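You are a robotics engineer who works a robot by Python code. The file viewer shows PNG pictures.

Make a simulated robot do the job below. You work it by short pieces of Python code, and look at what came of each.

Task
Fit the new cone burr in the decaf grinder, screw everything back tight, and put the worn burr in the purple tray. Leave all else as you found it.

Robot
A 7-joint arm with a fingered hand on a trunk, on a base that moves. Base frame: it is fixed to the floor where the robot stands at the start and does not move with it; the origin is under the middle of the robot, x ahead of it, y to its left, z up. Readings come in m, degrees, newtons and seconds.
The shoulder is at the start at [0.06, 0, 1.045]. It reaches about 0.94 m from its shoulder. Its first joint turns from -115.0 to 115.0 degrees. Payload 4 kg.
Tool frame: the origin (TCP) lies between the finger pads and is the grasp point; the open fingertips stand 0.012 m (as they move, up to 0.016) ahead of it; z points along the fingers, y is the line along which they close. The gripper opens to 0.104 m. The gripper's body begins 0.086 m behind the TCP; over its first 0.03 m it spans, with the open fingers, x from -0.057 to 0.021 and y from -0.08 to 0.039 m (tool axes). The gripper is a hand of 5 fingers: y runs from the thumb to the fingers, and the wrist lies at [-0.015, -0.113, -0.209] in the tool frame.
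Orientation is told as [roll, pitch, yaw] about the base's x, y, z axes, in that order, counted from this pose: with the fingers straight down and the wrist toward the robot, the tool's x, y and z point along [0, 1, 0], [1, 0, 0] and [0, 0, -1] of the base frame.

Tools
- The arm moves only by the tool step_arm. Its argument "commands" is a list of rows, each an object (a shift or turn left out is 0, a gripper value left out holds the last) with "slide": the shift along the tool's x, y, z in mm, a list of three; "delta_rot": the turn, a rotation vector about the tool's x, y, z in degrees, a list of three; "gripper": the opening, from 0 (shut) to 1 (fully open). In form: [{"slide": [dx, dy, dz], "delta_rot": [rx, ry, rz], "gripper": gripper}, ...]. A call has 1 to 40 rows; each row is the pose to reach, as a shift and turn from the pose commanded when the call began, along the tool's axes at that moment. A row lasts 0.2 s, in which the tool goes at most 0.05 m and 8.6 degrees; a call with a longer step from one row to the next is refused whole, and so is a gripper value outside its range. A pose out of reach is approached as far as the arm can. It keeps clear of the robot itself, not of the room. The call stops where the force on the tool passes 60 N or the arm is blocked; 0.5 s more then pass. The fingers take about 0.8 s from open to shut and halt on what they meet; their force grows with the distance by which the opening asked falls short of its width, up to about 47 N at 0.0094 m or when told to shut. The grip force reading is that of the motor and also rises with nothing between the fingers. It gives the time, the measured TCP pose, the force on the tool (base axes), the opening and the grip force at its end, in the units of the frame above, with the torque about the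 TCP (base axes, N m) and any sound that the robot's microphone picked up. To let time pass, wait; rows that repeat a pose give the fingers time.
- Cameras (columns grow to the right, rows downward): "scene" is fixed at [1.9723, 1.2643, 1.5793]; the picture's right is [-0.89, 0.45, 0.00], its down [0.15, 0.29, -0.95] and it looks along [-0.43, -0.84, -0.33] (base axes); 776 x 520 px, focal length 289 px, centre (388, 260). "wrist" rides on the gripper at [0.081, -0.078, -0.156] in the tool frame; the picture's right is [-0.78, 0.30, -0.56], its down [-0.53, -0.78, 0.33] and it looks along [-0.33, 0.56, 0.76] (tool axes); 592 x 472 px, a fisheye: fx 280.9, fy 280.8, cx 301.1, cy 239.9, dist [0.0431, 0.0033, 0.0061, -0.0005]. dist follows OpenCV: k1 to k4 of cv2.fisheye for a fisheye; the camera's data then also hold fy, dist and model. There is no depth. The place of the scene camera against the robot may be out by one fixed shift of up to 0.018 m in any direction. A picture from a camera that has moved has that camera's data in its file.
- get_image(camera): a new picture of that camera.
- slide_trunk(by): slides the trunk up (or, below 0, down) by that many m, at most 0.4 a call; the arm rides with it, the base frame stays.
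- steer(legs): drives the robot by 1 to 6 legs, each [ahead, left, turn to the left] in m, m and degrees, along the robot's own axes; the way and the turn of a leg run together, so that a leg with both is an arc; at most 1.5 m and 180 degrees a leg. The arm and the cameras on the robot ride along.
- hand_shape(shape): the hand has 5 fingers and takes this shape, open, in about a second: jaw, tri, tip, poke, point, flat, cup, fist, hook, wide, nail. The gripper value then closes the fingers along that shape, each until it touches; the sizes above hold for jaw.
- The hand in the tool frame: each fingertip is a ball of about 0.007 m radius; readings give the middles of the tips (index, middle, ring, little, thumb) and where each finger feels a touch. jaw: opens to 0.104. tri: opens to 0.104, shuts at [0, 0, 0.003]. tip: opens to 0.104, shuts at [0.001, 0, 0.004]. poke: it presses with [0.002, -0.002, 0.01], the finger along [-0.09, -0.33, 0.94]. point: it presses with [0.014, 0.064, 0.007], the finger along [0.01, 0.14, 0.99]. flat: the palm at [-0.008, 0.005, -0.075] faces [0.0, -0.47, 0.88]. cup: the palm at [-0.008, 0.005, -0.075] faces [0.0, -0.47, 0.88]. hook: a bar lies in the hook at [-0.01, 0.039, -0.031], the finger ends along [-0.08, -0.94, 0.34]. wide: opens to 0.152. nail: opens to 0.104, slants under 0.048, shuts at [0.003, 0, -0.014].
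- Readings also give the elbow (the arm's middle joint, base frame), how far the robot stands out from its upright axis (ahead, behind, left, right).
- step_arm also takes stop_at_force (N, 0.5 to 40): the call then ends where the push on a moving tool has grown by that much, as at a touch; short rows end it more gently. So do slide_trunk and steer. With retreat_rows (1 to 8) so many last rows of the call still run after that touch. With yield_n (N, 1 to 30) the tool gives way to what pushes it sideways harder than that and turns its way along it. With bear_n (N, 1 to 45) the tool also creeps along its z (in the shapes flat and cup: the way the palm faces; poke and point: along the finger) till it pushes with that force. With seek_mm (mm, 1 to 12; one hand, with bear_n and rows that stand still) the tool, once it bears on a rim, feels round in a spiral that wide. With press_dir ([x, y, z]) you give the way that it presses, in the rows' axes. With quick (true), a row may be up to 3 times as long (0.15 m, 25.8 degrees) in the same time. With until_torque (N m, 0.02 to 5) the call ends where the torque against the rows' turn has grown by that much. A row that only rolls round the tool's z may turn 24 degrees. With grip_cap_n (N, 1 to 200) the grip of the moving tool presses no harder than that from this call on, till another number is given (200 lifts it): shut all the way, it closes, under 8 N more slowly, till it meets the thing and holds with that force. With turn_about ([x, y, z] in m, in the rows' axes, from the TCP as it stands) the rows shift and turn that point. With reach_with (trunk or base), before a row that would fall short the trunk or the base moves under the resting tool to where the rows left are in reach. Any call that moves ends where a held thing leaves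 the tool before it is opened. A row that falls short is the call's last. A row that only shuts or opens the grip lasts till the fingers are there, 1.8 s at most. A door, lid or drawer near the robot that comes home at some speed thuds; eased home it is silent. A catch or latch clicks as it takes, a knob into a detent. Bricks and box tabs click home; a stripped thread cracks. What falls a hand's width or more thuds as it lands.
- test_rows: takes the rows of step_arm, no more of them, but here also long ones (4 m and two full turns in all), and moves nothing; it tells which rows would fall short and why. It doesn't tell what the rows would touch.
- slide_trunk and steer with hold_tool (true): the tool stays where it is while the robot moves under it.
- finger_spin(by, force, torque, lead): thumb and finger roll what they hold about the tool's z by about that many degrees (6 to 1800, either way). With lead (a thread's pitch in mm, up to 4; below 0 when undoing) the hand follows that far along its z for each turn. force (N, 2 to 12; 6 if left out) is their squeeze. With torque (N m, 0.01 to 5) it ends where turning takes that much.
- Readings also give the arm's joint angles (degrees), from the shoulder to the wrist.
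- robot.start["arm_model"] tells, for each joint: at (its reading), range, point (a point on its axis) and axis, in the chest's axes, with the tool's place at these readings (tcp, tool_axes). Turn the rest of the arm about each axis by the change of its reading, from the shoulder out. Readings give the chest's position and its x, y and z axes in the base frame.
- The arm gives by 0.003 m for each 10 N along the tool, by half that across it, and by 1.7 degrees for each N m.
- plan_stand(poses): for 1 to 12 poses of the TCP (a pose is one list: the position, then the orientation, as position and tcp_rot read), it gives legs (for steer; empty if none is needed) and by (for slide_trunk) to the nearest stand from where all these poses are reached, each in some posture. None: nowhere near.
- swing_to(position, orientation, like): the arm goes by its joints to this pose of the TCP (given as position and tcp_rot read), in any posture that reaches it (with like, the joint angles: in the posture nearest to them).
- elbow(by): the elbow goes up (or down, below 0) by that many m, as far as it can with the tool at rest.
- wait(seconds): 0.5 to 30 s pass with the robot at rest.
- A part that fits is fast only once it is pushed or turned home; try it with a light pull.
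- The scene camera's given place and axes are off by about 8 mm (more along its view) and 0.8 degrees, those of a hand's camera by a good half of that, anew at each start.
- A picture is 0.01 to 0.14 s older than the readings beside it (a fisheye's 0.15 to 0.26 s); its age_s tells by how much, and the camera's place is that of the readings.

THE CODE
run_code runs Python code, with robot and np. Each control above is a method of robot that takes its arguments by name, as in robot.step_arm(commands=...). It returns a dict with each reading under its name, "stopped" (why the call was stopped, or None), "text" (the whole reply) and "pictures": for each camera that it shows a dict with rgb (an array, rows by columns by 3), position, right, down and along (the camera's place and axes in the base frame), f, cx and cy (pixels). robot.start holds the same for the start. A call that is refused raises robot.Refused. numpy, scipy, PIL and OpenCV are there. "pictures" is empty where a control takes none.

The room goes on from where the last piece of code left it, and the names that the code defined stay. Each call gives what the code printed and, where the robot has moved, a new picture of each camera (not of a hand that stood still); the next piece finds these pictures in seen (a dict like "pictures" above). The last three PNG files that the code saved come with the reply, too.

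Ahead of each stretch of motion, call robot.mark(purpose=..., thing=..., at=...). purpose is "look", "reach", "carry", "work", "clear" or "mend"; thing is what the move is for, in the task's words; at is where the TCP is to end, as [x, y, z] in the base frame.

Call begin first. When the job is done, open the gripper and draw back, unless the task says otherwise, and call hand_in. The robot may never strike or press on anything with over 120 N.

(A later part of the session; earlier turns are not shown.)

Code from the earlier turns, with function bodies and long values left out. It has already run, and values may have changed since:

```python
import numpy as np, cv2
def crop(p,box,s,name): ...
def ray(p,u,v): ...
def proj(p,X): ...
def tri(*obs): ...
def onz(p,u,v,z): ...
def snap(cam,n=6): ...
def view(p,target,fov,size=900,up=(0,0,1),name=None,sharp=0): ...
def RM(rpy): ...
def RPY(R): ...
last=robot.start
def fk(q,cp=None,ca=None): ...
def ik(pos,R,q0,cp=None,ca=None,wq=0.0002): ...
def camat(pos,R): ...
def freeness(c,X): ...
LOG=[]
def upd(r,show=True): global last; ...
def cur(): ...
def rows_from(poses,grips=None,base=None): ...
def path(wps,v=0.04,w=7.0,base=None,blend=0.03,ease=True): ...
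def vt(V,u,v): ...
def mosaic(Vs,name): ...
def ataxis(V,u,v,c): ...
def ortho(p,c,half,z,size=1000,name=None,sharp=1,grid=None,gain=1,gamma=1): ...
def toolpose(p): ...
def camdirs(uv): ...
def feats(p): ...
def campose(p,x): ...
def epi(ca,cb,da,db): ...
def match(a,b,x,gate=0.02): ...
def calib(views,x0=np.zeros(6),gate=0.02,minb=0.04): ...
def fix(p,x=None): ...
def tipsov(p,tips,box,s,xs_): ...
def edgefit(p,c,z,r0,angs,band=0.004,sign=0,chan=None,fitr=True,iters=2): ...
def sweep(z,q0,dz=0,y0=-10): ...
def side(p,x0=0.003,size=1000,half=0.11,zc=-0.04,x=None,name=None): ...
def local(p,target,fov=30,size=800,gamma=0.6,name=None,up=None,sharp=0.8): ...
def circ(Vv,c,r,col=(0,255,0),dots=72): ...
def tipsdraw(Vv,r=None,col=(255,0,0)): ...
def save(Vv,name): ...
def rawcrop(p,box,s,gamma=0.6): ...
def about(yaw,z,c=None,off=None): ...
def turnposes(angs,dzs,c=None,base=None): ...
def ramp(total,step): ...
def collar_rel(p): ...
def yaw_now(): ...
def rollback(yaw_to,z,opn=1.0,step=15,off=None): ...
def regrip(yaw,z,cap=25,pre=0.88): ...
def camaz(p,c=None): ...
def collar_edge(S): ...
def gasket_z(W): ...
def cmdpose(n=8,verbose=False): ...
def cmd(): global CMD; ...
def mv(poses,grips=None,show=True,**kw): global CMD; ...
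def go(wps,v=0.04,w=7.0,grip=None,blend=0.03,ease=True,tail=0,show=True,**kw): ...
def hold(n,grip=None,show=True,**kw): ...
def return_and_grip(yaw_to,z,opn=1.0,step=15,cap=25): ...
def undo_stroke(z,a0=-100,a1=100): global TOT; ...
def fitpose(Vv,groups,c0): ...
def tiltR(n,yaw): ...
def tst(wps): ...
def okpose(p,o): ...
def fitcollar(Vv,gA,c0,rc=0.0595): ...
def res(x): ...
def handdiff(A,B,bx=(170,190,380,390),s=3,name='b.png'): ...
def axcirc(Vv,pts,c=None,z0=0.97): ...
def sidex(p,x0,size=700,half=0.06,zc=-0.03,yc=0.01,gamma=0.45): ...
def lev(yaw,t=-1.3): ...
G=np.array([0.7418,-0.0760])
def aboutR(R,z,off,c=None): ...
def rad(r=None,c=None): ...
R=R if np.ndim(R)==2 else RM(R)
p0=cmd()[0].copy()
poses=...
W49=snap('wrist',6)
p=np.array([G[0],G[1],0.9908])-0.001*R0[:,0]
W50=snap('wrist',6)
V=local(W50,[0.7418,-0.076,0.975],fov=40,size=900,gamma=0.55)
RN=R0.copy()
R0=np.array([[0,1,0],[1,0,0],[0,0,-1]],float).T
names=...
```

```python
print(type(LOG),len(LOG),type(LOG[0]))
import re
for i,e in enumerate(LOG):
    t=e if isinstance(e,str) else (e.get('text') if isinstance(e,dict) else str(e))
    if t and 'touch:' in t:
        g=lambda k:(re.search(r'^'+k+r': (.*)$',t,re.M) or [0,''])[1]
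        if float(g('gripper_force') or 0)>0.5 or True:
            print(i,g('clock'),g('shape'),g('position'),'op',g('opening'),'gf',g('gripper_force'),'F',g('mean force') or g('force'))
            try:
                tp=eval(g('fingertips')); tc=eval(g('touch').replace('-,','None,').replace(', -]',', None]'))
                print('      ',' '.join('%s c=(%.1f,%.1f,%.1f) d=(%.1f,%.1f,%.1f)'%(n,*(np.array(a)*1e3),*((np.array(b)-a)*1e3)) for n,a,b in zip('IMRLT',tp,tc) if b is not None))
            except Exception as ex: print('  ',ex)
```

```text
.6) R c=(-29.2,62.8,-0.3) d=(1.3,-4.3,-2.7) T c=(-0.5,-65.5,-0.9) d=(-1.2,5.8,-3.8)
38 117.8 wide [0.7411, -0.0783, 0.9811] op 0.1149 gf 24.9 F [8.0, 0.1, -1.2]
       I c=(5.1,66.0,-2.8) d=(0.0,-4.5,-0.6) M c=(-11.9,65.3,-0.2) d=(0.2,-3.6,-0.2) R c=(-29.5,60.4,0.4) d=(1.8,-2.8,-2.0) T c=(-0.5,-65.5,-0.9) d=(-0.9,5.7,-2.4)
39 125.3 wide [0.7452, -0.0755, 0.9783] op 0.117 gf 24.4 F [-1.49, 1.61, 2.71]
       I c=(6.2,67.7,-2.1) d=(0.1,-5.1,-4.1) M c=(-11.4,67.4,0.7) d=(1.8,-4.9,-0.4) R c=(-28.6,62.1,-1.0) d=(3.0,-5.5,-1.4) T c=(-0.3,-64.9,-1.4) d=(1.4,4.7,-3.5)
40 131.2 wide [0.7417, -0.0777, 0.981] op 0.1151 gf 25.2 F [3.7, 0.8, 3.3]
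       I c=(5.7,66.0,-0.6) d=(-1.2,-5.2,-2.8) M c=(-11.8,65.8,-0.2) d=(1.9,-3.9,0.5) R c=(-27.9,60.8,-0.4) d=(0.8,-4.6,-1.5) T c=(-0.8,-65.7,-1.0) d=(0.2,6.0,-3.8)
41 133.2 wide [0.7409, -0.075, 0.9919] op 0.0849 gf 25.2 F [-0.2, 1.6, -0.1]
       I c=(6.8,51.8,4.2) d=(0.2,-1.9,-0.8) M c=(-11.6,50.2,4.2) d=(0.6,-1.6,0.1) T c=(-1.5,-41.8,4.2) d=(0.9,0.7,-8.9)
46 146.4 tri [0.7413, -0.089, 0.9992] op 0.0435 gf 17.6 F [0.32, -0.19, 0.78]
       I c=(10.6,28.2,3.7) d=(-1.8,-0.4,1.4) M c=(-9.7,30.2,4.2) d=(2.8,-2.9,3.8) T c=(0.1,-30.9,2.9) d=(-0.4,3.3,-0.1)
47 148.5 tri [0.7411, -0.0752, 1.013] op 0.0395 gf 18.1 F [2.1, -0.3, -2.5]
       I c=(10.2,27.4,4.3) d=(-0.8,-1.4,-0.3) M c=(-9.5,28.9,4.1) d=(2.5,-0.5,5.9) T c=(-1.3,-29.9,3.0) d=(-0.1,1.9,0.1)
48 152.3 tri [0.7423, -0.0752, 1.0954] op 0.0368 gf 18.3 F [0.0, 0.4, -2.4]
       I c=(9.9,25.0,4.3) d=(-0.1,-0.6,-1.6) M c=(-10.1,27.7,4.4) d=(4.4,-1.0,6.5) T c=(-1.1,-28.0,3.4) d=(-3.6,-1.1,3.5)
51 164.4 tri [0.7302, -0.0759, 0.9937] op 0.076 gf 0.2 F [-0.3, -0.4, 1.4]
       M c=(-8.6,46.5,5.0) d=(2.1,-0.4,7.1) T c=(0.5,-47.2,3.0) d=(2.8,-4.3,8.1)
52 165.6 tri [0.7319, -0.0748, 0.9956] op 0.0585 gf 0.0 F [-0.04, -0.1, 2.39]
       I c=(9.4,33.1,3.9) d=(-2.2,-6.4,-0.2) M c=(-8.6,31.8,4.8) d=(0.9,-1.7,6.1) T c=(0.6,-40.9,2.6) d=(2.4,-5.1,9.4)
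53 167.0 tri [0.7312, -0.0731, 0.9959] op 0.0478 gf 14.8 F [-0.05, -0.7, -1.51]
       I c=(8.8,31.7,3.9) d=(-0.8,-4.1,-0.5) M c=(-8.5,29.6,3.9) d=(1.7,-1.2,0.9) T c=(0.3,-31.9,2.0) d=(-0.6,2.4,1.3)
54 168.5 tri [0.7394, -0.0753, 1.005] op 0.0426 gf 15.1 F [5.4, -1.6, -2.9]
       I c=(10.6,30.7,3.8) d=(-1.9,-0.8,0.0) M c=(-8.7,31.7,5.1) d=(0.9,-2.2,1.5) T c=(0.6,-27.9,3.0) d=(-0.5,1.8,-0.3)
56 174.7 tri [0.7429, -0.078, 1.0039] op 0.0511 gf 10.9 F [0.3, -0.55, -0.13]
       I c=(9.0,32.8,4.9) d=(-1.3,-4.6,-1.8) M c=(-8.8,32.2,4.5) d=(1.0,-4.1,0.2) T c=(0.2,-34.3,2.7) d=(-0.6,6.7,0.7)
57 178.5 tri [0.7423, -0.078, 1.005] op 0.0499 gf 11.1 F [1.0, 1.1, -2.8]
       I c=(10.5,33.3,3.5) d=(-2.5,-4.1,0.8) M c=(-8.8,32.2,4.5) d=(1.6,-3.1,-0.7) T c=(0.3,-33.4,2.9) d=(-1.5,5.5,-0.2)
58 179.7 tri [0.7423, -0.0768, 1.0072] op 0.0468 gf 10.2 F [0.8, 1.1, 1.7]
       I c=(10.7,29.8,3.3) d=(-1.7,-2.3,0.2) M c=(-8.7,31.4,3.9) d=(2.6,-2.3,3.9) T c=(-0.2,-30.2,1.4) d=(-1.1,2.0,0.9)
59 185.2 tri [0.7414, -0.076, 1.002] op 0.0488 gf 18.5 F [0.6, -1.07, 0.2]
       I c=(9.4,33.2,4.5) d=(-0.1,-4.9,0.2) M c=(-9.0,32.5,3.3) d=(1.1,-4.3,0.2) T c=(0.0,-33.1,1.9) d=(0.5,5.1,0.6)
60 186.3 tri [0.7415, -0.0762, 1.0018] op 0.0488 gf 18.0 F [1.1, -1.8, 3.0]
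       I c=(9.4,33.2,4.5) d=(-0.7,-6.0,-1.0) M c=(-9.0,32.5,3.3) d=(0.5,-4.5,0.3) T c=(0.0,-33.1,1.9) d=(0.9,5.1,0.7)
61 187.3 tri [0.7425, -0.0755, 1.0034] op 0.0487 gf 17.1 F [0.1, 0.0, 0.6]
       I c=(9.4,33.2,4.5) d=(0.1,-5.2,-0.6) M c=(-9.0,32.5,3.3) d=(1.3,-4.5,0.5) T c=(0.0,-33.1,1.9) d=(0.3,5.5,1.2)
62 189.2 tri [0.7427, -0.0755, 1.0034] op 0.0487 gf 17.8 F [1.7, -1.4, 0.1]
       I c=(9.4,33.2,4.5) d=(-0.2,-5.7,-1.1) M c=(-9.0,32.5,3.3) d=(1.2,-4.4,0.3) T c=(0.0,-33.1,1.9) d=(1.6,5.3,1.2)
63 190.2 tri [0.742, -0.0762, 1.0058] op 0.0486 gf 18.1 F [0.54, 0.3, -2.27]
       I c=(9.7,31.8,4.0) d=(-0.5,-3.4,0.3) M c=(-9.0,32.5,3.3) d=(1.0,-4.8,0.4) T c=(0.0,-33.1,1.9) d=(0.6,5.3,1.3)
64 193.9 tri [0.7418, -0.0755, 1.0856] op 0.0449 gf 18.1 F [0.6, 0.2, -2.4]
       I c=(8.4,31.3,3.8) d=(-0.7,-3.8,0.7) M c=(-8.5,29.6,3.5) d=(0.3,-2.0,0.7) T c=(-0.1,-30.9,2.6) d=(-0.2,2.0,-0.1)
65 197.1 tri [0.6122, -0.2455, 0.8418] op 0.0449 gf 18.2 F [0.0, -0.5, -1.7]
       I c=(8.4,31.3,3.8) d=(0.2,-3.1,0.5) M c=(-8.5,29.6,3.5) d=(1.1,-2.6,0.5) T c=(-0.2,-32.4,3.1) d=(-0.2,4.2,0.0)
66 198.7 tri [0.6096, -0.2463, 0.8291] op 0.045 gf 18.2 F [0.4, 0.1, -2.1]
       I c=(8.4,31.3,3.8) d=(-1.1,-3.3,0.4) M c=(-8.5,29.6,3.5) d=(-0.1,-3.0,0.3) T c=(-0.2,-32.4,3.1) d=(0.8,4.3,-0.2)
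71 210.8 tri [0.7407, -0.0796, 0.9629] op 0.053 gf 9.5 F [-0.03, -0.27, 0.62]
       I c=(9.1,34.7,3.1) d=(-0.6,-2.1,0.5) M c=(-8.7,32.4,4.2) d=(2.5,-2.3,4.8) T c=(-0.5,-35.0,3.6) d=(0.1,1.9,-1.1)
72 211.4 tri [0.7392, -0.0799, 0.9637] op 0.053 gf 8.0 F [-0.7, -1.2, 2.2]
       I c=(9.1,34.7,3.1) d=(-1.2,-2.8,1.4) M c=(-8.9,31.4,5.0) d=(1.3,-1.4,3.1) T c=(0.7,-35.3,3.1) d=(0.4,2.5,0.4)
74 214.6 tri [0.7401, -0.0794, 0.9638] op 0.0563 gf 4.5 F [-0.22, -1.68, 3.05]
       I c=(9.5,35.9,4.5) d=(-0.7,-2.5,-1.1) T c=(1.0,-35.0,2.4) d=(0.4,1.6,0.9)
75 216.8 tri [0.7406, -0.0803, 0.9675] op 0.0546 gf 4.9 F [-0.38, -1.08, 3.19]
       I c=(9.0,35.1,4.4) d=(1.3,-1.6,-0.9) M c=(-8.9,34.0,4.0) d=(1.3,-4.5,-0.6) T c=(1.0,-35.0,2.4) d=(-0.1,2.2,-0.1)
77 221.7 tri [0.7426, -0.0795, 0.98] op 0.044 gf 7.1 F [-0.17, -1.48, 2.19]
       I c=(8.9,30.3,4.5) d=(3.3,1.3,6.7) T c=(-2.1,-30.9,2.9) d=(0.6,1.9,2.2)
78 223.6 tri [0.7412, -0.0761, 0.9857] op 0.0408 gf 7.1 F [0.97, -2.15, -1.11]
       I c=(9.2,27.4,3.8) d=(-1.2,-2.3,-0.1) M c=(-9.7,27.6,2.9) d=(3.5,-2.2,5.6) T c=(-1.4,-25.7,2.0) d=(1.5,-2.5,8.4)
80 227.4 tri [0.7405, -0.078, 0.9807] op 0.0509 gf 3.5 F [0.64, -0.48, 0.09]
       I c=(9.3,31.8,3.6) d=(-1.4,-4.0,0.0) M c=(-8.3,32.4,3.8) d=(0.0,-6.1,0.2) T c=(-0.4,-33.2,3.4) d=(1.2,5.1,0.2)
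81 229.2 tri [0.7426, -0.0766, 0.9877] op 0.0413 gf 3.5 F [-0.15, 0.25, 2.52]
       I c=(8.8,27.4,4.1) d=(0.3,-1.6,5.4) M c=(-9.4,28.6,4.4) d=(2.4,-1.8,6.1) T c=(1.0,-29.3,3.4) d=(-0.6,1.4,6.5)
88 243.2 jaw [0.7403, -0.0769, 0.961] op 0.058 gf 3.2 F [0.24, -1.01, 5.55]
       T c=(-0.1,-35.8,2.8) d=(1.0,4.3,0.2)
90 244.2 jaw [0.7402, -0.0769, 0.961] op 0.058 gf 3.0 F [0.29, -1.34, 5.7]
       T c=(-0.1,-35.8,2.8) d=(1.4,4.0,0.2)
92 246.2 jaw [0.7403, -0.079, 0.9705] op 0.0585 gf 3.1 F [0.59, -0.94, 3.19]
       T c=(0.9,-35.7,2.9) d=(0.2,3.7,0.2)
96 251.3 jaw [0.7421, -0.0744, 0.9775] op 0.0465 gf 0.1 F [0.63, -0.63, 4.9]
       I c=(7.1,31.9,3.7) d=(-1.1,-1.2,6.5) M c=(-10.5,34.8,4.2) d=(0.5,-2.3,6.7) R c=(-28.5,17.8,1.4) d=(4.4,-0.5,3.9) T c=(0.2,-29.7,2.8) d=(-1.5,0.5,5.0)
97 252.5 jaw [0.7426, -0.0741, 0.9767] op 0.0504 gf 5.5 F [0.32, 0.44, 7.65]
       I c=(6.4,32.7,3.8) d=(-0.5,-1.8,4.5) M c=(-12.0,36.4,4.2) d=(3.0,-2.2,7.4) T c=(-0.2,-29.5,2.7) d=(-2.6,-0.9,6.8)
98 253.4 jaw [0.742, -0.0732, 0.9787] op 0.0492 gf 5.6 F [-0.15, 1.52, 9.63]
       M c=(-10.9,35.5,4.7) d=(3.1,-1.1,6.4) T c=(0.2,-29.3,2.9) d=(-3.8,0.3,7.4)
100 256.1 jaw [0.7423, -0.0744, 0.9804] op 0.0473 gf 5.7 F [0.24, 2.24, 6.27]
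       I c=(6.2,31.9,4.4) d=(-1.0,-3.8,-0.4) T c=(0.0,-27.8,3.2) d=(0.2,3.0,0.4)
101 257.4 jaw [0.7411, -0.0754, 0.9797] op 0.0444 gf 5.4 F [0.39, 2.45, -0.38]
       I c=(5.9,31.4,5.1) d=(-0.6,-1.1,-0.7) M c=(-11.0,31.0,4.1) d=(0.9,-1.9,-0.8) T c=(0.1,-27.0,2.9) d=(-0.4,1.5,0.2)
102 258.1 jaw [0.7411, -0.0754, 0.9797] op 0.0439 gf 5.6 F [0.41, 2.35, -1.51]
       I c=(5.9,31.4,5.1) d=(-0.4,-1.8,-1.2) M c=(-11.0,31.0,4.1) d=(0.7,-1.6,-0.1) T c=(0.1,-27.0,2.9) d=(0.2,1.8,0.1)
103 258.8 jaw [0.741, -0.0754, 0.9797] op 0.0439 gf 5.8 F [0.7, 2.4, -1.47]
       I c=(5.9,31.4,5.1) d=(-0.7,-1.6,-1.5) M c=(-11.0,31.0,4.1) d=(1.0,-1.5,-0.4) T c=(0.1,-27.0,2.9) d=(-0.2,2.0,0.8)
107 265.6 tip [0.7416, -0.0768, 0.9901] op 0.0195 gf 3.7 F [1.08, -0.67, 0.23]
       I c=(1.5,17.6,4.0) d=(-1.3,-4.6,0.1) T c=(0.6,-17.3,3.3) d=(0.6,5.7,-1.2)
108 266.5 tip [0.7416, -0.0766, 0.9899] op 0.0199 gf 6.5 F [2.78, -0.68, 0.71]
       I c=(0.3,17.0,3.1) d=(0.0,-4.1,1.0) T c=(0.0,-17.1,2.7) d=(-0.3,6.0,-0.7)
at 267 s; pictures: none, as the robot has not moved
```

```python
for i,e in enumerate(LOG[:38]):
    t=e if isinstance(e,str) else (e.get('text') if isinstance(e,dict) else str(e))
    if t and 'touch:' in t:
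        g=lambda k:(re.search(r'^'+k+r': (.*)$',t,re.M) or [0,''])[1]
        print(i,g('clock'),g('shape'),g('position'),'op',g('opening'),'gf',g('gripper_force'),'F',g('mean force') or g('force'))
        tp=eval(g('fingertips')); tc=eval(g('touch').replace('-,','None,').replace(', -]',', None]'))
        print('      ',' '.join('%s c=(%.1f,%.1f,%.1f) d=(%.1f,%.1f,%.1f)'%(n,*(np.array(a)*1e3),*((np.array(b)-a)*1e3)) for n,a,b in zip('IMRLT',tp,tc) if b is not None))
for i in list(range(69,96)):
    t=LOG[i] if isinstance(LOG[i],str) else LOG[i]['text']
    g=lambda k:(re.search(r'^'+k+r': (.*)$',t,re.M) or [0,''])[1]
    print(i,g('clock'),g('shape'),g('position'),'op',g('opening'),'gf',g('gripper_force'),'F',g('mean force'),g('force'),'tips',g('fingertips')[:60],g('fingertips')[-28:])
```

```text
.9, -0.8, -1.8]
       I c=(4.1,66.9,-1.9) d=(0.8,-5.2,-3.9) M c=(-12.0,68.3,-0.7) d=(2.2,-3.9,-1.3) R c=(-27.6,62.8,0.1) d=(0.7,-4.2,-3.7) T c=(-0.6,-65.3,-0.6) d=(0.6,6.0,-6.3)
24 65.0 wide [0.744, -0.077, 0.9731] op 0.1127 gf 24.5 F [-1.49, -3.85, 5.76]
       I c=(7.0,66.7,-1.3) d=(-1.6,-6.8,-5.6) M c=(-10.5,63.5,2.2) d=(-0.6,-4.6,-1.5) R c=(-27.8,60.7,-0.5) d=(2.6,-5.5,-0.5) T c=(1.4,-68.2,-2.3) d=(-1.1,6.5,-4.6)
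25 70.8 wide [0.7402, -0.0738, 0.9768] op 0.11 gf 25.1 F [3.2, 0.9, -0.4]
       I c=(5.4,63.2,0.7) d=(-0.8,-4.9,-4.2) M c=(-12.4,62.4,3.1) d=(1.1,-5.8,0.1) R c=(-27.9,58.0,0.5) d=(2.5,-3.7,-0.5) T c=(0.6,-69.1,-3.1) d=(-0.8,5.5,-1.2)
26 72.2 wide [0.7397, -0.0735, 0.9772] op 0.1081 gf 25.3 F [1.1, 2.6, -0.3]
       I c=(6.2,61.8,0.9) d=(-0.7,-4.4,-5.4) M c=(-10.7,61.2,2.6) d=(-0.7,-5.5,0.9) R c=(-27.6,57.2,1.1) d=(2.7,-4.0,-0.5) T c=(0.7,-69.9,-3.3) d=(-1.5,4.7,-0.7)
28 79.1 wide [0.7452, -0.0745, 0.972] op 0.1174 gf 24.8 F [-0.14, -0.87, 1.9]
       I c=(6.0,67.3,-2.2) d=(0.2,-5.8,-6.3) M c=(-11.9,65.6,0.6) d=(0.6,-3.8,-0.3) R c=(-28.0,62.1,-1.2) d=(2.5,-4.1,-2.5) T c=(1.5,-64.7,-0.5) d=(-0.4,4.5,-6.9)
29 84.9 wide [0.741, -0.0787, 0.9759] op 0.1129 gf 24.7 F [4.1, 1.5, 5.0]
       I c=(6.0,67.3,-2.2) d=(-1.4,-5.3,-3.8) M c=(-12.5,66.5,0.8) d=(1.8,-4.4,0.1) R c=(-28.0,62.1,-1.2) d=(2.3,-3.9,-1.6) T c=(-1.0,-64.5,-0.8) d=(-0.1,4.5,-4.1)
30 86.3 wide [0.7405, -0.0784, 0.9769] op 0.1126 gf 24.9 F [3.7, 2.4, -1.8]
       I c=(6.0,67.3,-2.2) d=(-1.4,-5.7,-3.8) M c=(-12.5,66.5,0.8) d=(1.7,-4.7,-0.8) R c=(-27.7,61.7,0.0) d=(1.2,-3.4,-3.2) T c=(-1.3,-64.4,-0.6) d=(-0.8,4.1,-4.4)
31 87.6 wide [0.7406, -0.0781, 0.9772] op 0.112 gf 25.0 F [3.1, 3.6, -1.3]
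       I c=(6.4,66.4,-0.2) d=(-1.6,-5.6,-4.2) M c=(-12.7,65.1,1.9) d=(1.2,-3.6,0.4) R c=(-27.5,61.3,0.4) d=(1.0,-3.5,-3.6) T c=(-0.9,-66.0,-1.6) d=(-0.3,6.4,-2.4)
33 95.3 wide [0.7432, -0.0758, 0.9787] op 0.1136 gf 24.9 F [-0.62, -1.09, 2.6]
       I c=(5.9,65.6,-1.5) d=(0.5,-4.8,-4.0) M c=(-11.5,64.6,2.2) d=(1.8,-4.4,0.9) R c=(-28.3,60.7,-0.1) d=(3.7,-3.3,-1.6) T c=(1.7,-66.3,-2.5) d=(-1.6,4.0,-2.2)
34 101.3 wide [0.7413, -0.0756, 0.9802] op 0.1099 gf 24.6 F [3.3, 3.3, 2.2]
       I c=(5.8,64.4,0.2) d=(-1.6,-4.2,-2.8) M c=(-11.2,64.6,2.0) d=(1.7,-4.9,-0.1) R c=(-28.5,59.0,0.1) d=(2.8,-3.7,-2.0) T c=(-1.1,-67.4,-0.9) d=(0.7,4.7,-1.2)
35 102.9 wide [0.7414, -0.0758, 0.9798] op 0.1096 gf 25.0 F [3.1, 2.5, -2.4]
       I c=(5.8,64.4,0.2) d=(0.1,-4.7,-4.2) M c=(-11.2,64.6,2.0) d=(1.6,-4.6,-0.1) R c=(-28.5,59.0,0.1) d=(2.8,-3.4,-1.9) T c=(-0.4,-66.1,-0.5) d=(-0.5,3.9,-1.2)
36 110.3 wide [0.744, -0.0753, 0.9761] op 0.1182 gf 15.6 F [-0.43, 2.62, 2.24]
       I c=(5.8,67.0,-1.9) d=(0.2,-6.6,-3.8) M c=(-11.3,66.4,-0.2) d=(1.0,-5.9,0.8) R c=(-27.9,63.4,-1.1) d=(0.8,-6.6,-1.7) T c=(-0.6,-66.4,-2.4) d=(1.6,5.1,-3.8)
37 116.2 wide [0.7411, -0.0784, 0.9807] op 0.1147 gf 25.0 F [6.5, -0.9, 2.8]
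       I c=(4.1,67.1,-2.5) d=(0.6,-4.7,-1.4) M c=(-11.9,65.3,-0.2) d=(0.9,-3.2,-0.6) R c=(-29.2,62.8,-0.3) d=(1.3,-4.3,-2.7) T c=(-0.5,-65.5,-0.9) d=(-1.2,5.8,-3.8)
69 205.6 tri [0.7415, -0.0768, 1.005] op 0.0947 gf 0.0 F  [-0.3, 0.9, -0.1] tips [[0.0089, 0.0554, 0.0027], [-0.0091, 0.0558, 0.0038], [-0.02  [-0.0004, -0.0568, 0.0021]]
70 208.2 tri [0.7402, -0.0783, 0.9619] op 0.0892 gf 0.1 F  [0.0, -0.1, -0.4] tips [[0.0089, 0.0507, 0.0038], [-0.009, 0.052, 0.0037], [-0.0248 11], [0.0, -0.0516, 0.0036]]
71 210.8 tri [0.7407, -0.0796, 0.9629] op 0.053 gf 9.5 F [-0.03, -0.27, 0.62] [0.4, -1.2, 2.6] tips [[0.0091, 0.0347, 0.0031], [-0.0087, 0.0324, 0.0042], [-0.02 , [-0.0005, -0.035, 0.0036]]
72 211.4 tri [0.7392, -0.0799, 0.9637] op 0.053 gf 8.0 F  [-0.7, -1.2, 2.2] tips [[0.0091, 0.0347, 0.0031], [-0.0089, 0.0314, 0.005], [-0.025 , [0.0007, -0.0353, 0.0031]]
73 213.2 tri [0.739, -0.0774, 0.962] op 0.06 gf 0.1 F [-0.01, -0.32, -0.17] [-0.5, 0.3, 0.7] tips [[0.0092, 0.038, 0.0039], [-0.0091, 0.0372, 0.0038], [-0.025  [-0.0003, -0.0381, 0.0031]]
74 214.6 tri [0.7401, -0.0794, 0.9638] op 0.0563 gf 4.5 F [-0.22, -1.68, 3.05] [-0.8, -2.5, 4.2] tips [[0.0095, 0.0359, 0.0045], [-0.0095, 0.0358, 0.0029], [-0.02 3], [0.001, -0.035, 0.0024]]
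75 216.8 tri [0.7406, -0.0803, 0.9675] op 0.0546 gf 4.9 F [-0.38, -1.08, 3.19] [0.0, -0.4, 0.4] tips [[0.009, 0.0351, 0.0044], [-0.0089, 0.034, 0.004], [-0.0245, 6], [0.001, -0.035, 0.0024]]
76 219.5 tri [0.7413, -0.0768, 0.9784] op 0.0761 gf 0.0 F  [-0.2, 0.3, 0.6] tips [[0.0085, 0.0442, 0.0042], [-0.0091, 0.0445, 0.0046], [-0.02 , [0.0006, -0.0451, 0.0026]]
77 221.7 tri [0.7426, -0.0795, 0.98] op 0.044 gf 7.1 F [-0.17, -1.48, 2.19] [-2.3, -3.1, 4.3] tips [[0.0089, 0.0303, 0.0045], [-0.0098, 0.0277, 0.0024], [-0.02  [-0.0021, -0.0309, 0.0029]]
78 223.6 tri [0.7412, -0.0761, 0.9857] op 0.0408 gf 7.1 F [0.97, -2.15, -1.11] [0.5, -1.8, -1.5] tips [[0.0092, 0.0274, 0.0038], [-0.0097, 0.0276, 0.0029], [-0.02 , [-0.0014, -0.0257, 0.002]]
79 225.0 tri [0.7408, -0.0757, 0.9861] op 0.0762 gf 0.0 F [0.46, -0.69, -0.52] [0.2, -0.2, 0.5] tips [[0.0092, 0.0452, 0.0038], [-0.009, 0.0445, 0.0042], [-0.025  [-0.0001, -0.0455, 0.0032]]
80 227.4 tri [0.7405, -0.078, 0.9807] op 0.0509 gf 3.5 F [0.64, -0.48, 0.09] [1.3, -0.6, -0.4] tips [[0.0093, 0.0318, 0.0036], [-0.0083, 0.0324, 0.0038], [-0.02  [-0.0004, -0.0332, 0.0034]]
81 229.2 tri [0.7426, -0.0766, 0.9877] op 0.0413 gf 3.5 F [-0.15, 0.25, 2.52] [-0.6, 0.5, 4.0] tips [[0.0088, 0.0274, 0.0041], [-0.0094, 0.0286, 0.0044], [-0.02 ], [0.001, -0.0293, 0.0034]]
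82 232.3 tri [0.74, -0.0784, 0.9578] op 0.0767 gf 0.0 F  [0.3, -0.4, 0.3] tips [[0.0102, 0.0447, 0.0049], [-0.0089, 0.0447, 0.0039], [-0.02 , [-0.0007, -0.0459, 0.003]]
83 234.3 tri [0.741, -0.0792, 0.9609] op 0.0562 gf 2.4 F [0.41, -1.58, 3.8] [0.5, -2.7, 9.2] tips [[0.0089, 0.0347, 0.0039], [-0.0085, 0.0327, 0.0042], [-0.02 , [0.0003, -0.0372, 0.0025]]
84 237.1 tri [0.7401, -0.0778, 1.0088] op 0.0786 gf 0.1 F  [0.0, -0.3, 0.0] tips [[0.0085, 0.0462, 0.004], [-0.009, 0.0465, 0.0044], [-0.0252  [-0.0008, -0.0471, 0.0034]]
85 238.0 jaw [0.741, -0.0778, 1.0093] op 0.1012 gf 0.0 F  [0.5, -0.4, -0.2] tips [[0.0052, 0.0576, 0.0023], [-0.0111, 0.0583, 0.004], [-0.027  [-0.0003, -0.0591, 0.0011]]
86 240.5 jaw [0.7413, -0.0781, 0.9609] op 0.0799 gf 0.0 F  [0.1, -0.3, -0.9] tips [[0.0053, 0.0469, 0.0036], [-0.0104, 0.0466, 0.0039], [-0.02 , [0.0001, -0.0481, 0.0031]]
87 242.7 jaw [0.7405, -0.0768, 0.961] op 0.0571 gf 3.2 F [0.17, -0.91, 2.67] [0.7, -0.7, 6.7] tips [[0.0056, 0.0394, 0.0044], [-0.0121, 0.0353, 0.004], [-0.027  [-0.0001, -0.0358, 0.0028]]
88 243.2 jaw [0.7403, -0.0769, 0.961] op 0.058 gf 3.2 F [0.24, -1.01, 5.55] [0.1, -0.8, 2.5] tips [[0.0056, 0.0394, 0.0044], [-0.0112, 0.0358, 0.0037], [-0.02  [-0.0001, -0.0358, 0.0028]]
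89 243.7 jaw [0.7403, -0.0769, 0.961] op 0.058 gf 3.3 F [-0.41, -0.52, 5.71] [0.9, -0.3, 4.5] tips [[0.0056, 0.0394, 0.0044], [-0.0112, 0.0358, 0.0037], [-0.02  [-0.0001, -0.0358, 0.0028]]
90 244.2 jaw [0.7402, -0.0769, 0.961] op 0.058 gf 3.0 F [0.29, -1.34, 5.7] [-0.2, -1.2, 6.0] tips [[0.0056, 0.0394, 0.0044], [-0.0112, 0.0358, 0.0037], [-0.02  [-0.0001, -0.0358, 0.0028]]
91 244.8 jaw [0.7402, -0.0769, 0.961] op 0.058 gf 3.0 F [0.31, -1.15, 5.74] [1.1, -1.6, 7.1] tips [[0.0056, 0.0394, 0.0044], [-0.0112, 0.0358, 0.0037], [-0.02  [-0.0001, -0.0358, 0.0028]]
92 246.2 jaw [0.7403, -0.079, 0.9705] op 0.0585 gf 3.1 F [0.59, -0.94, 3.19] [-0.3, -0.9, 5.6] tips [[0.0056, 0.0394, 0.0044], [-0.0112, 0.0358, 0.0037], [-0.02 , [0.0009, -0.0357, 0.0029]]
93 246.7 jaw [0.7402, -0.0789, 0.9703] op 0.058 gf 3.1 F [0.34, -0.86, 3.84] [0.4, -1.2, 4.2] tips [[0.0056, 0.0394, 0.0044], [-0.0112, 0.0358, 0.0037], [-0.02 , [0.0009, -0.0357, 0.0029]]
94 248.2 jaw [0.74, -0.0787, 0.9703] op 0.074 gf 0.1 F [0.01, -0.6, 1.54] [0.5, -0.2, 0.1] tips [[0.0064, 0.0424, 0.0039], [-0.0113, 0.0432, 0.0044], [-0.02 , [0.0006, -0.0439, 0.0032]]
95 249.5 jaw [0.7425, -0.0747, 0.9751] op 0.0741 gf 0.0 F  [0.1, 0.2, 0.1] tips [[0.0064, 0.0424, 0.0039], [-0.0113, 0.0432, 0.0044], [-0.02 , [0.0006, -0.0439, 0.0032]]
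at 267 s; pictures: none, as the robot has not moved
```

```python
robot.mark(purpose='work',thing='cap nut of the cone burr',at=[0.7416,-0.0766,0.995])
r=robot.finger_spin(by=-720,force=10,torque=0.5,lead=-1.5); upd(r,False); CMD=None
print(r['text'])
W51=snap('wrist',6)
V=local(W51,[0.7418,-0.076,0.975],fov=40,size=900,gamma=0.55); V['rgb']=np.ascontiguousarray(V['rgb']); tipsdraw(V); circ(V,[G[0],G[1],0.969],0.0335,(0,255,255));circ(V,[G[0],G[1],0.993],0.0126,(255,0,255),36); save(V,'a.png')
```

```text
clock: 292.3
position: [0.7488, -0.0784, 1.0039]
tcp_rot: [-1.3, -0.6, 4.0]
force: [-1.4, 2.0, 3.2]
mean force: [-0.03, 0.47, 1.58]
moment: [-0.01, 0.07, 0.02]
opening: 0.0
gripper_force: 22.4
shape: tip
fingertips: [[0.0031, -0.0075, -0.0004], [-0.0078, -0.0018, -0.0578], [-0.0256, -0.0044, -0.0651], [-0.0377, -0.0054, -0.0705], [-0.0049, -0.0111, 0.001]]
joint angles: [34.4, 35.6, 29.4, 98.4, -25.5, 14.1, 3.2]
elbow: [0.3564, -0.1134, 1.4311]
trunk travel left (down, up): [-0.725, 0.265]
robot x, y, heading: [0.131, 0.0033, -0.1]
stands out: [0.661, 0.276, 0.276, 0.276]
chest position: [0.1338, -0.0001, 1.1454]
chest axes: [[1.0, 0.0007, -0.0012], [-0.0007, 1.0, -0.0002], [0.0012, 0.0002, 1.0]]
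fingers rolled: -148.0
strokes: 3
stopped: the grip shut on nothing
at 292 s; pictures: scene, wrist, a.png
```

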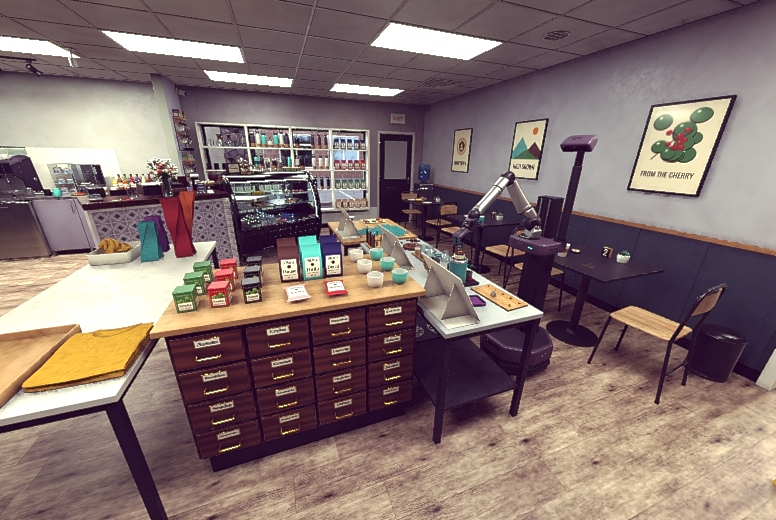

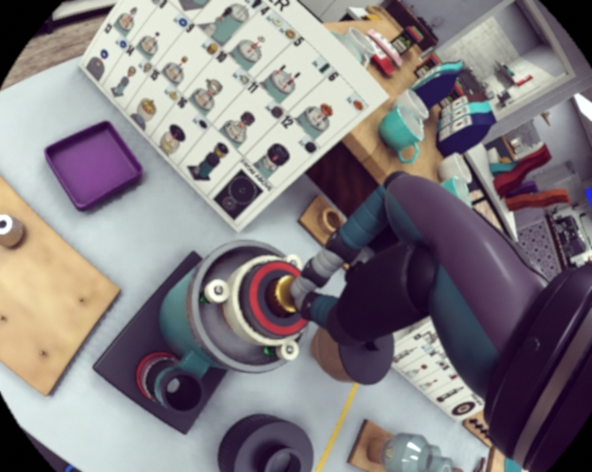

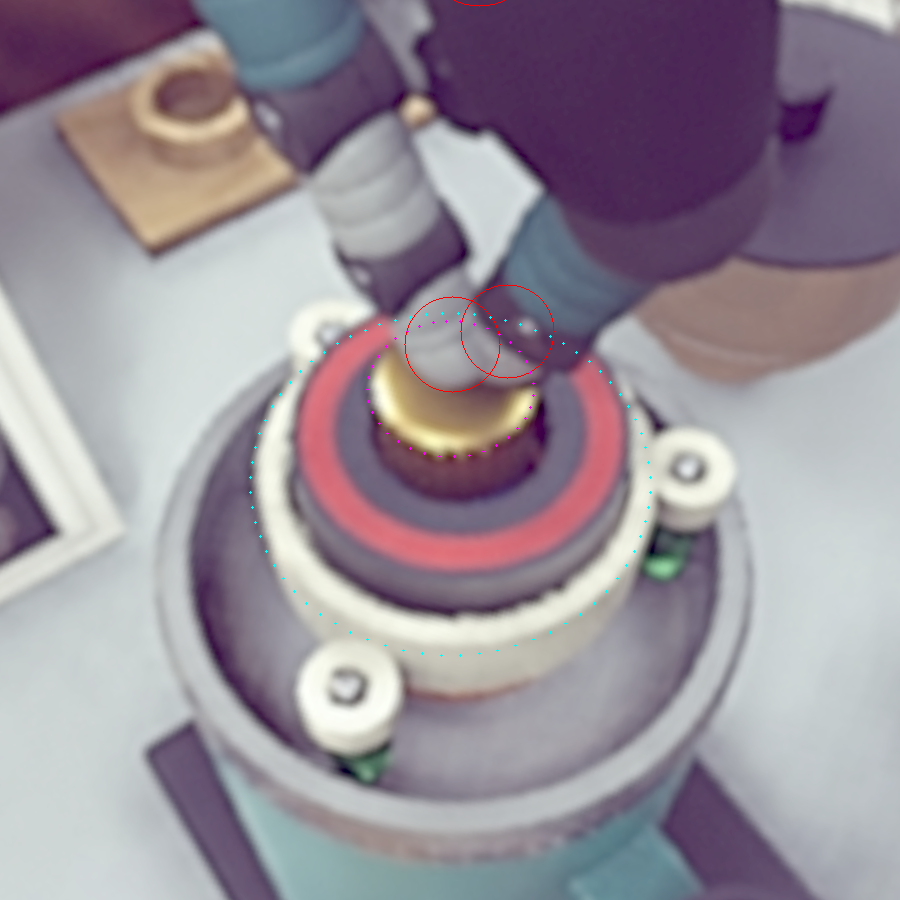

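```python
def M_(x): 
    return x if np.ndim(x)==2 else RM(x)
Rc=M_(lev(27.5))
p=np.array([G[0],G[1],0.9612])
robot.mark(purpose='reach',thing='burr carrier with the ring burr',at=p.tolist())
upd(robot.hand_shape(shape='tri'),False); CMD=None
go([([G[0],G[1],0.992],Rc),(p,Rc)],v=0.012,w=7,grip=0.76,blend=0.005,tail=2,show=False,stop_at_force=6); rad(); print(last['stopped'],last['joint angles'])
W52=snap('wrist',6)
V=local(W52,[0.7418,-0.076,0.962],fov=42,size=900,gamma=0.55); V['rgb']=np.ascontiguousarray(V['rgb']); tipsdraw(V); circ(V,[G[0],G[1],0.969],0.0335,(0,255,255));circ(V,[G[0],G[1],0.993],0.0126,(255,0,255),36); save(V,'a.png')
```

```text
I r=0.0464 z=0.9582 | M r=0.0471 z=0.9586 | R r=0.0263 z=1.0169 | L r=0.0368 z=1.0220 | T r=0.0473 z=0.9580
    position: [0.7417, -0.0762, 0.9615]
    force: [-0.6, -0.1, -0.4]
    mean force: [0.06, 0.3, 0.16]
    moment: [0.03, 0.0, 0.0]
    opening: 0.0803
    gripper_force: 0.0
None [53.5, 52.8, 52.5, 95.1, -28.6, 20.9, -28.1]
at 296 s; pictures: scene, wrist, a.png
```

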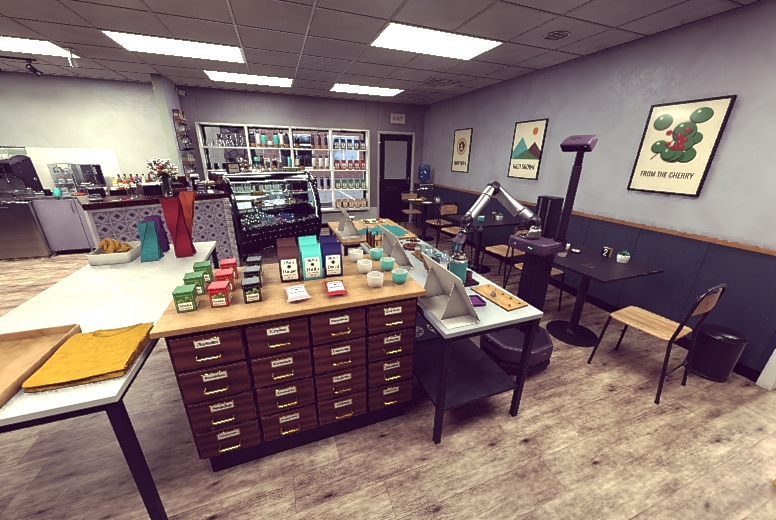

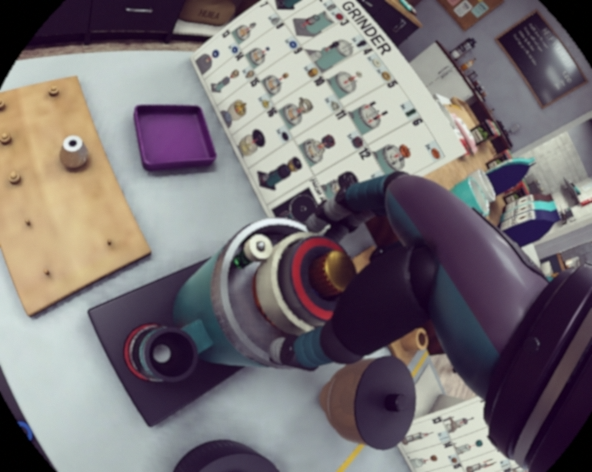

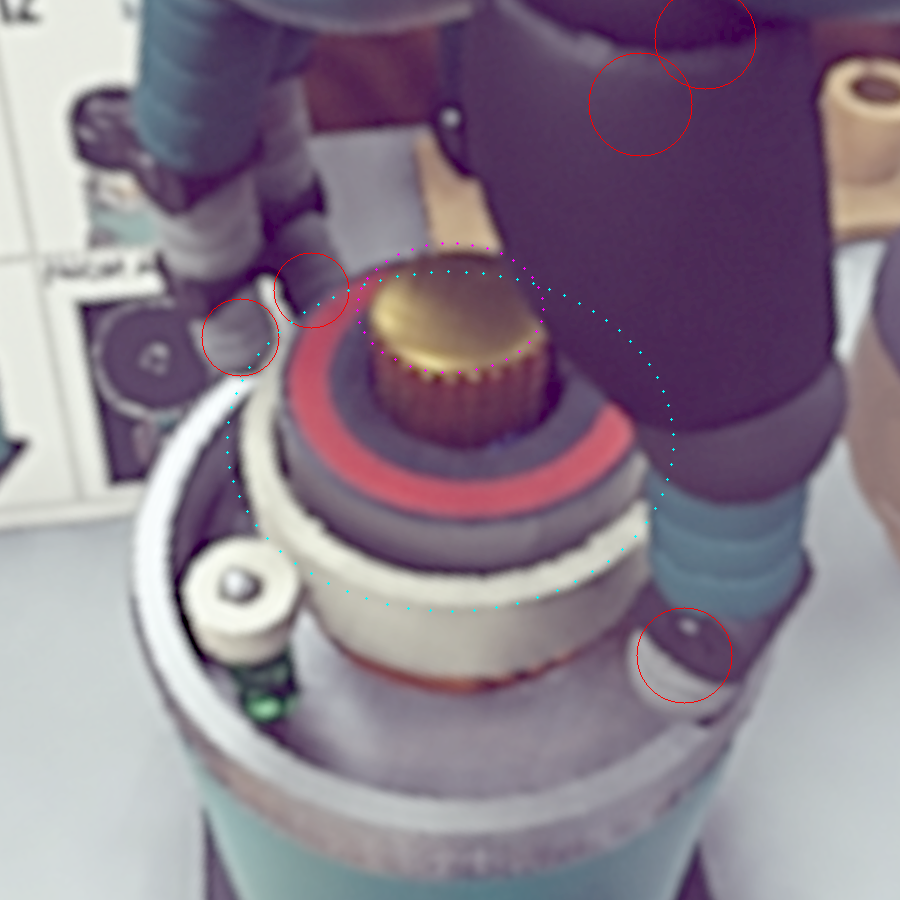

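```python
p=np.array([0.7417,-0.0772,0.9612])
robot.mark(purpose='reach',thing='burr carrier with the ring burr',at=p.tolist())
mv([(p,Rc)],grips=[0.66],show=False)
hold(2,grip=0.0,grip_cap_n=16,show=False); rad(); print(last['fingertips'])
robot.mark(purpose='carry',thing='burr carrier with the ring burr',at=(p+[0,0,0.009]).tolist())
mv([(p+[0,0,z],Rc) for z in (0.003,0.006,0.009,0.009,0.009)],show=False); rad(); print(last['fingertips'],last['stopped'])
W53=snap('wrist',6)
V=local(W53,[0.7418,-0.076,0.962],fov=42,size=900,gamma=0.55); V['rgb']=np.ascontiguousarray(V['rgb']); tipsdraw(V); circ(V,[G[0],G[1],0.969],0.0335,(0,255,255));circ(V,[G[0],G[1],0.993],0.0126,(255,0,255),36); save(V,'a.png')
```

```text
I r=0.0348 z=0.9585 | M r=0.0356 z=0.9584 | R r=0.0239 z=1.0211 | L r=0.0354 z=1.0278 | T r=0.0328 z=0.9580
    position: [0.7416, -0.0742, 0.9614]
    force: [-2.0, 2.9, 1.6]
    mean force: [-0.46, 0.93, 2.01]
    moment: [-0.09, 0.05, 0.08]
    opening: 0.0522
    gripper_force: 15.6
    touch: [[0.0093, 0.0301, 0.0038], [-0.0082, 0.0335, 0.004], -, -, [-0.0011, -0.0316, 0.0027]]
[[0.0095, 0.0322, 0.0035], [-0.0072, 0.0344, 0.0037], [-0.0248, -0.0064, -0.0598], [-0.0364, -0.0073, -0.0664], [0.0, -0.0335, 0.0027]]
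I r=0.0339 z=0.9646 | M r=0.0345 z=0.9654 | R r=0.0236 z=1.0342 | L r=0.0361 z=1.0385 | T r=0.0327 z=0.9647
    position: [0.7405, -0.0743, 0.9685]
    force: [1.4, 4.1, -3.5]
    mean force: [0.76, 4.0, -4.12]
    moment: [0.04, 0.05, 0.18]
    opening: 0.0511
    gripper_force: 16.0
    touch: [[0.0095, 0.0313, 0.0042], [-0.0077, 0.0343, 0.0034], -, -, [-0.0008, -0.032, 0.0031]]
[[0.0089, 0.0323, 0.0046], [-0.0072, 0.0344, 0.0037], [-0.0248, -0.0037, -0.0659], [-0.0374, -0.0042, -0.0703], [-0.0002, -0.0324, 0.0032]] None
at 299 s; pictures: scene, wrist, a.png
```

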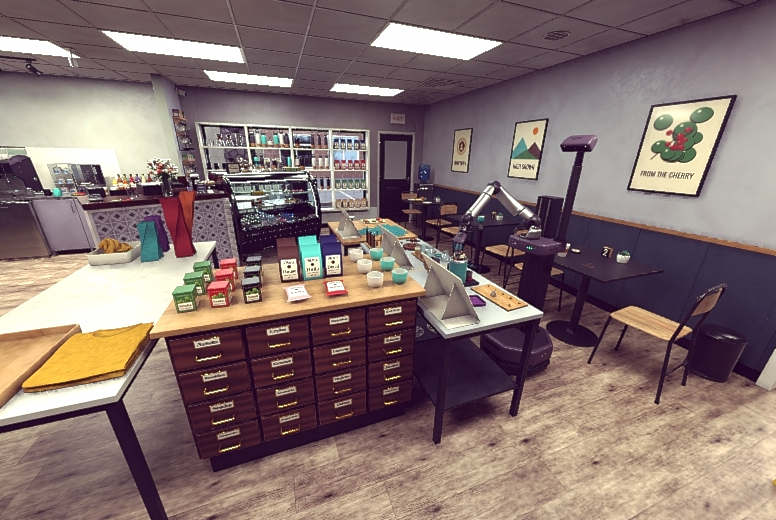

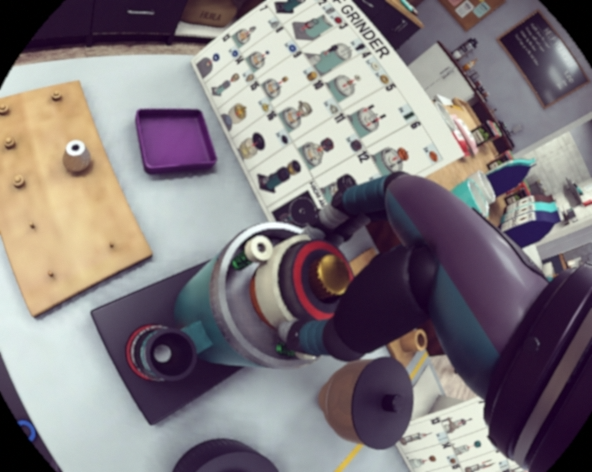

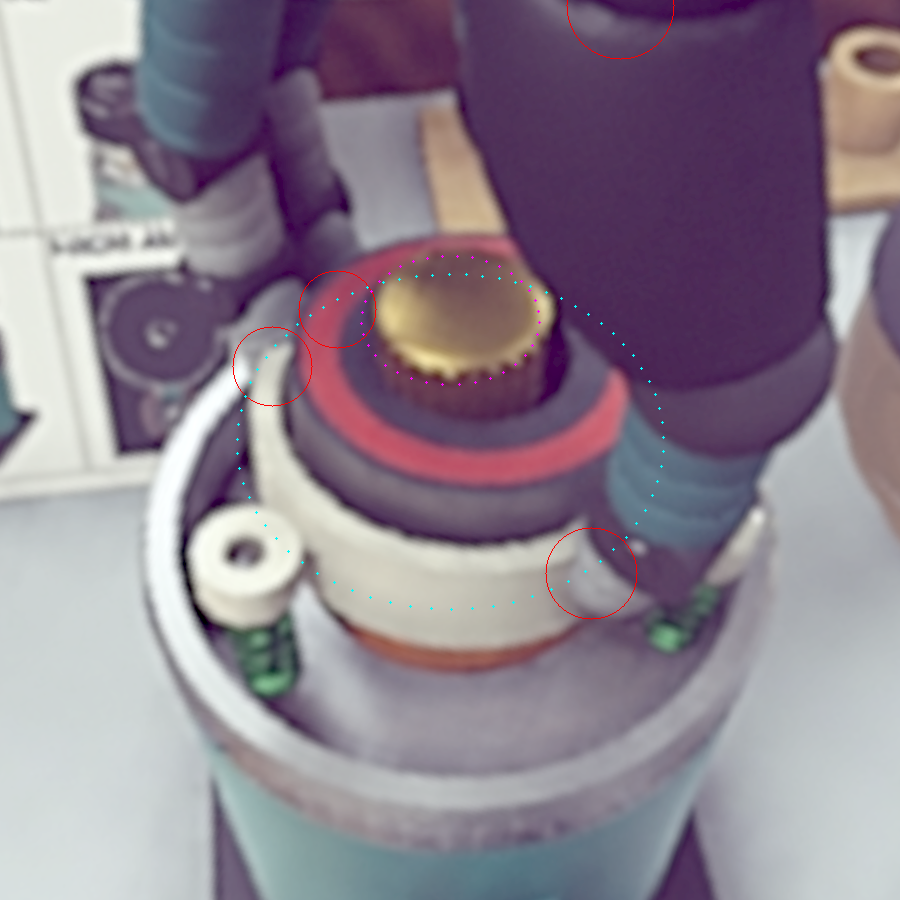

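```python
p1=np.array([0.7417,-0.0748,0.9702])
robot.mark(purpose='carry',thing='burr carrier with the ring burr',at=(p1+[0,0,0.012]).tolist())
mv([(p1+[0,-0.0008,0],Rc)]+[(p1+[0,0,z],Rc) for z in (0.001,0.004,0.008,0.012,0.012,0.012)],show=False); rad(); print(last['fingertips'],last['stopped'])
W54=snap('wrist',6)
V=local(W54,[0.7418,-0.076,0.972],fov=42,size=900,gamma=0.55); V['rgb']=np.ascontiguousarray(V['rgb']); tipsdraw(V); circ(V,[G[0],G[1],0.993],0.0126,(255,0,255),36); save(V,'a.png')
```

```text
I r=0.0332 z=0.9779 | M r=0.0348 z=0.9788 | R r=0.0256 z=1.0477 | L r=0.0381 z=1.0520 | T r=0.0339 z=0.9778
    position: [0.7415, -0.0763, 0.9819]
    force: [-0.6, 1.7, -4.6]
    mean force: [-0.23, 0.7, -3.63]
    moment: [0.0, 0.01, 0.03]
    opening: 0.051
    gripper_force: 16.4
    touch: [[0.0087, 0.0314, 0.0034], [-0.0079, 0.0333, 0.0049], -, -, [0.0003, -0.0326, 0.0036]]
[[0.0089, 0.0323, 0.0046], [-0.0072, 0.0344, 0.0037], [-0.0248, -0.0037, -0.0659], [-0.0374, -0.0042, -0.0703], [-0.0005, -0.0336, 0.0035]] None
at 301 s; pictures: scene, wrist, a.png
```

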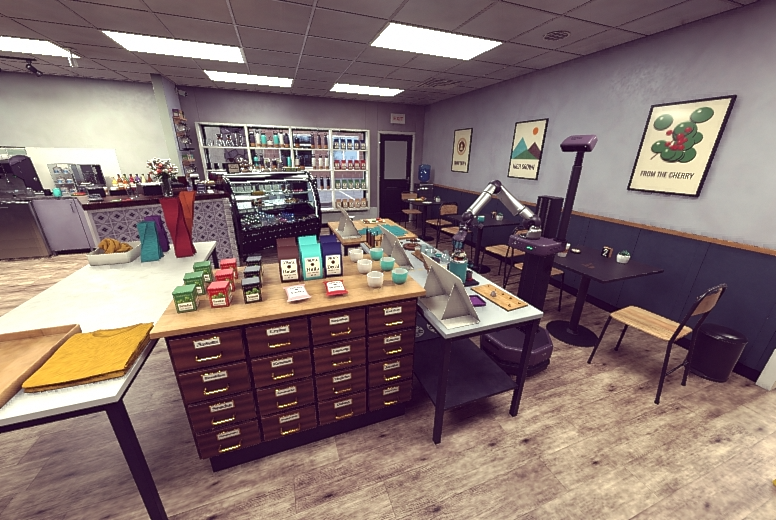

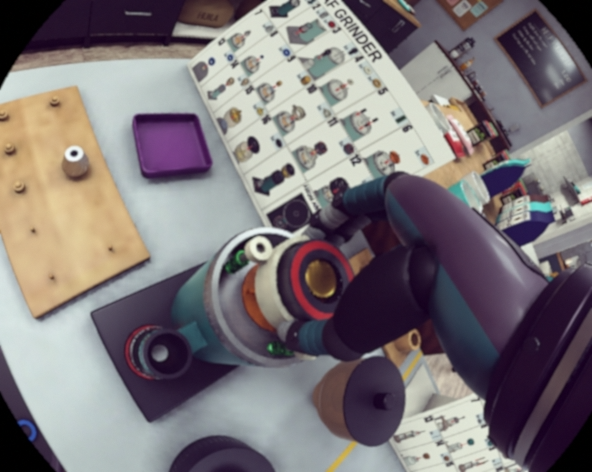

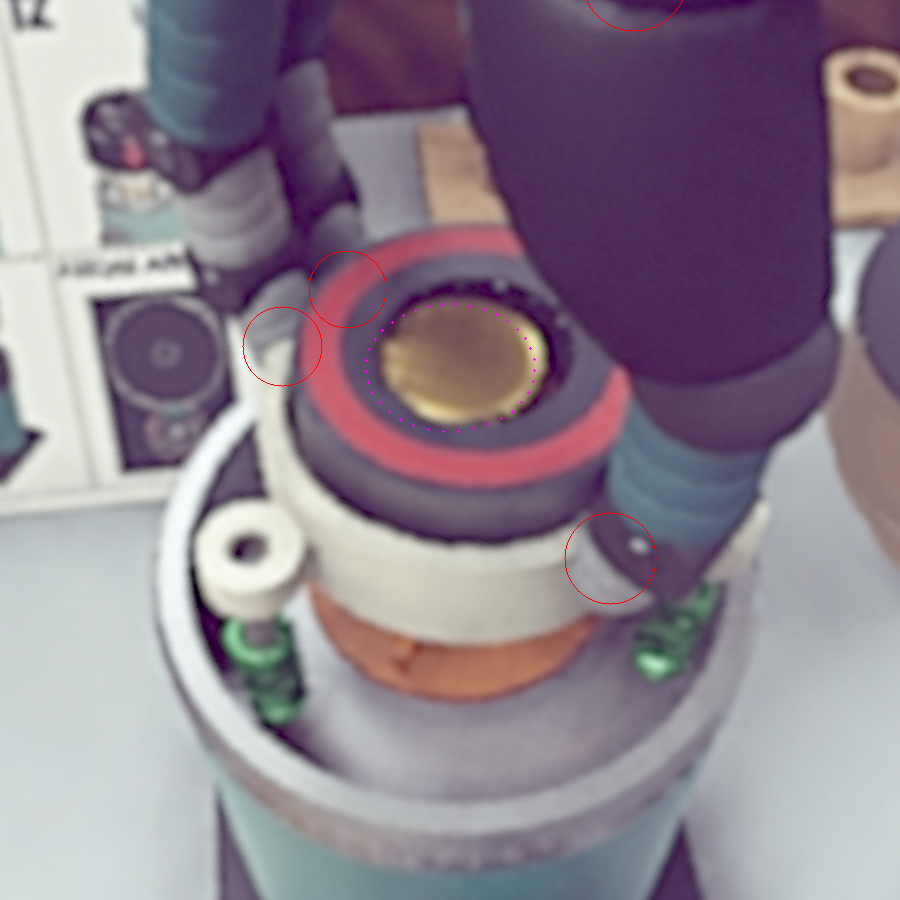

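```python
o=ortho(fix(W54),[0.76,0.11],0.2,0.759,size=1000,name='a.png',grid=0.05,gamma=0.8)
for yw in (-10,5,15,27.5):
    Rp=M_(lev(yw))
    try:
        print(yw,tst([([0.7417,-0.0755,1.035],Rc),([0.80,0.06,1.02],Rp),([0.805,0.065,0.774],Rp)]))
    except Exception as e: print(yw,e)
```

```text
-10 every row is in reach
5 every row is in reach
15 every row is in reach
27.5 every row is in reach
at 301 s; pictures: scene, wrist, a.png
```

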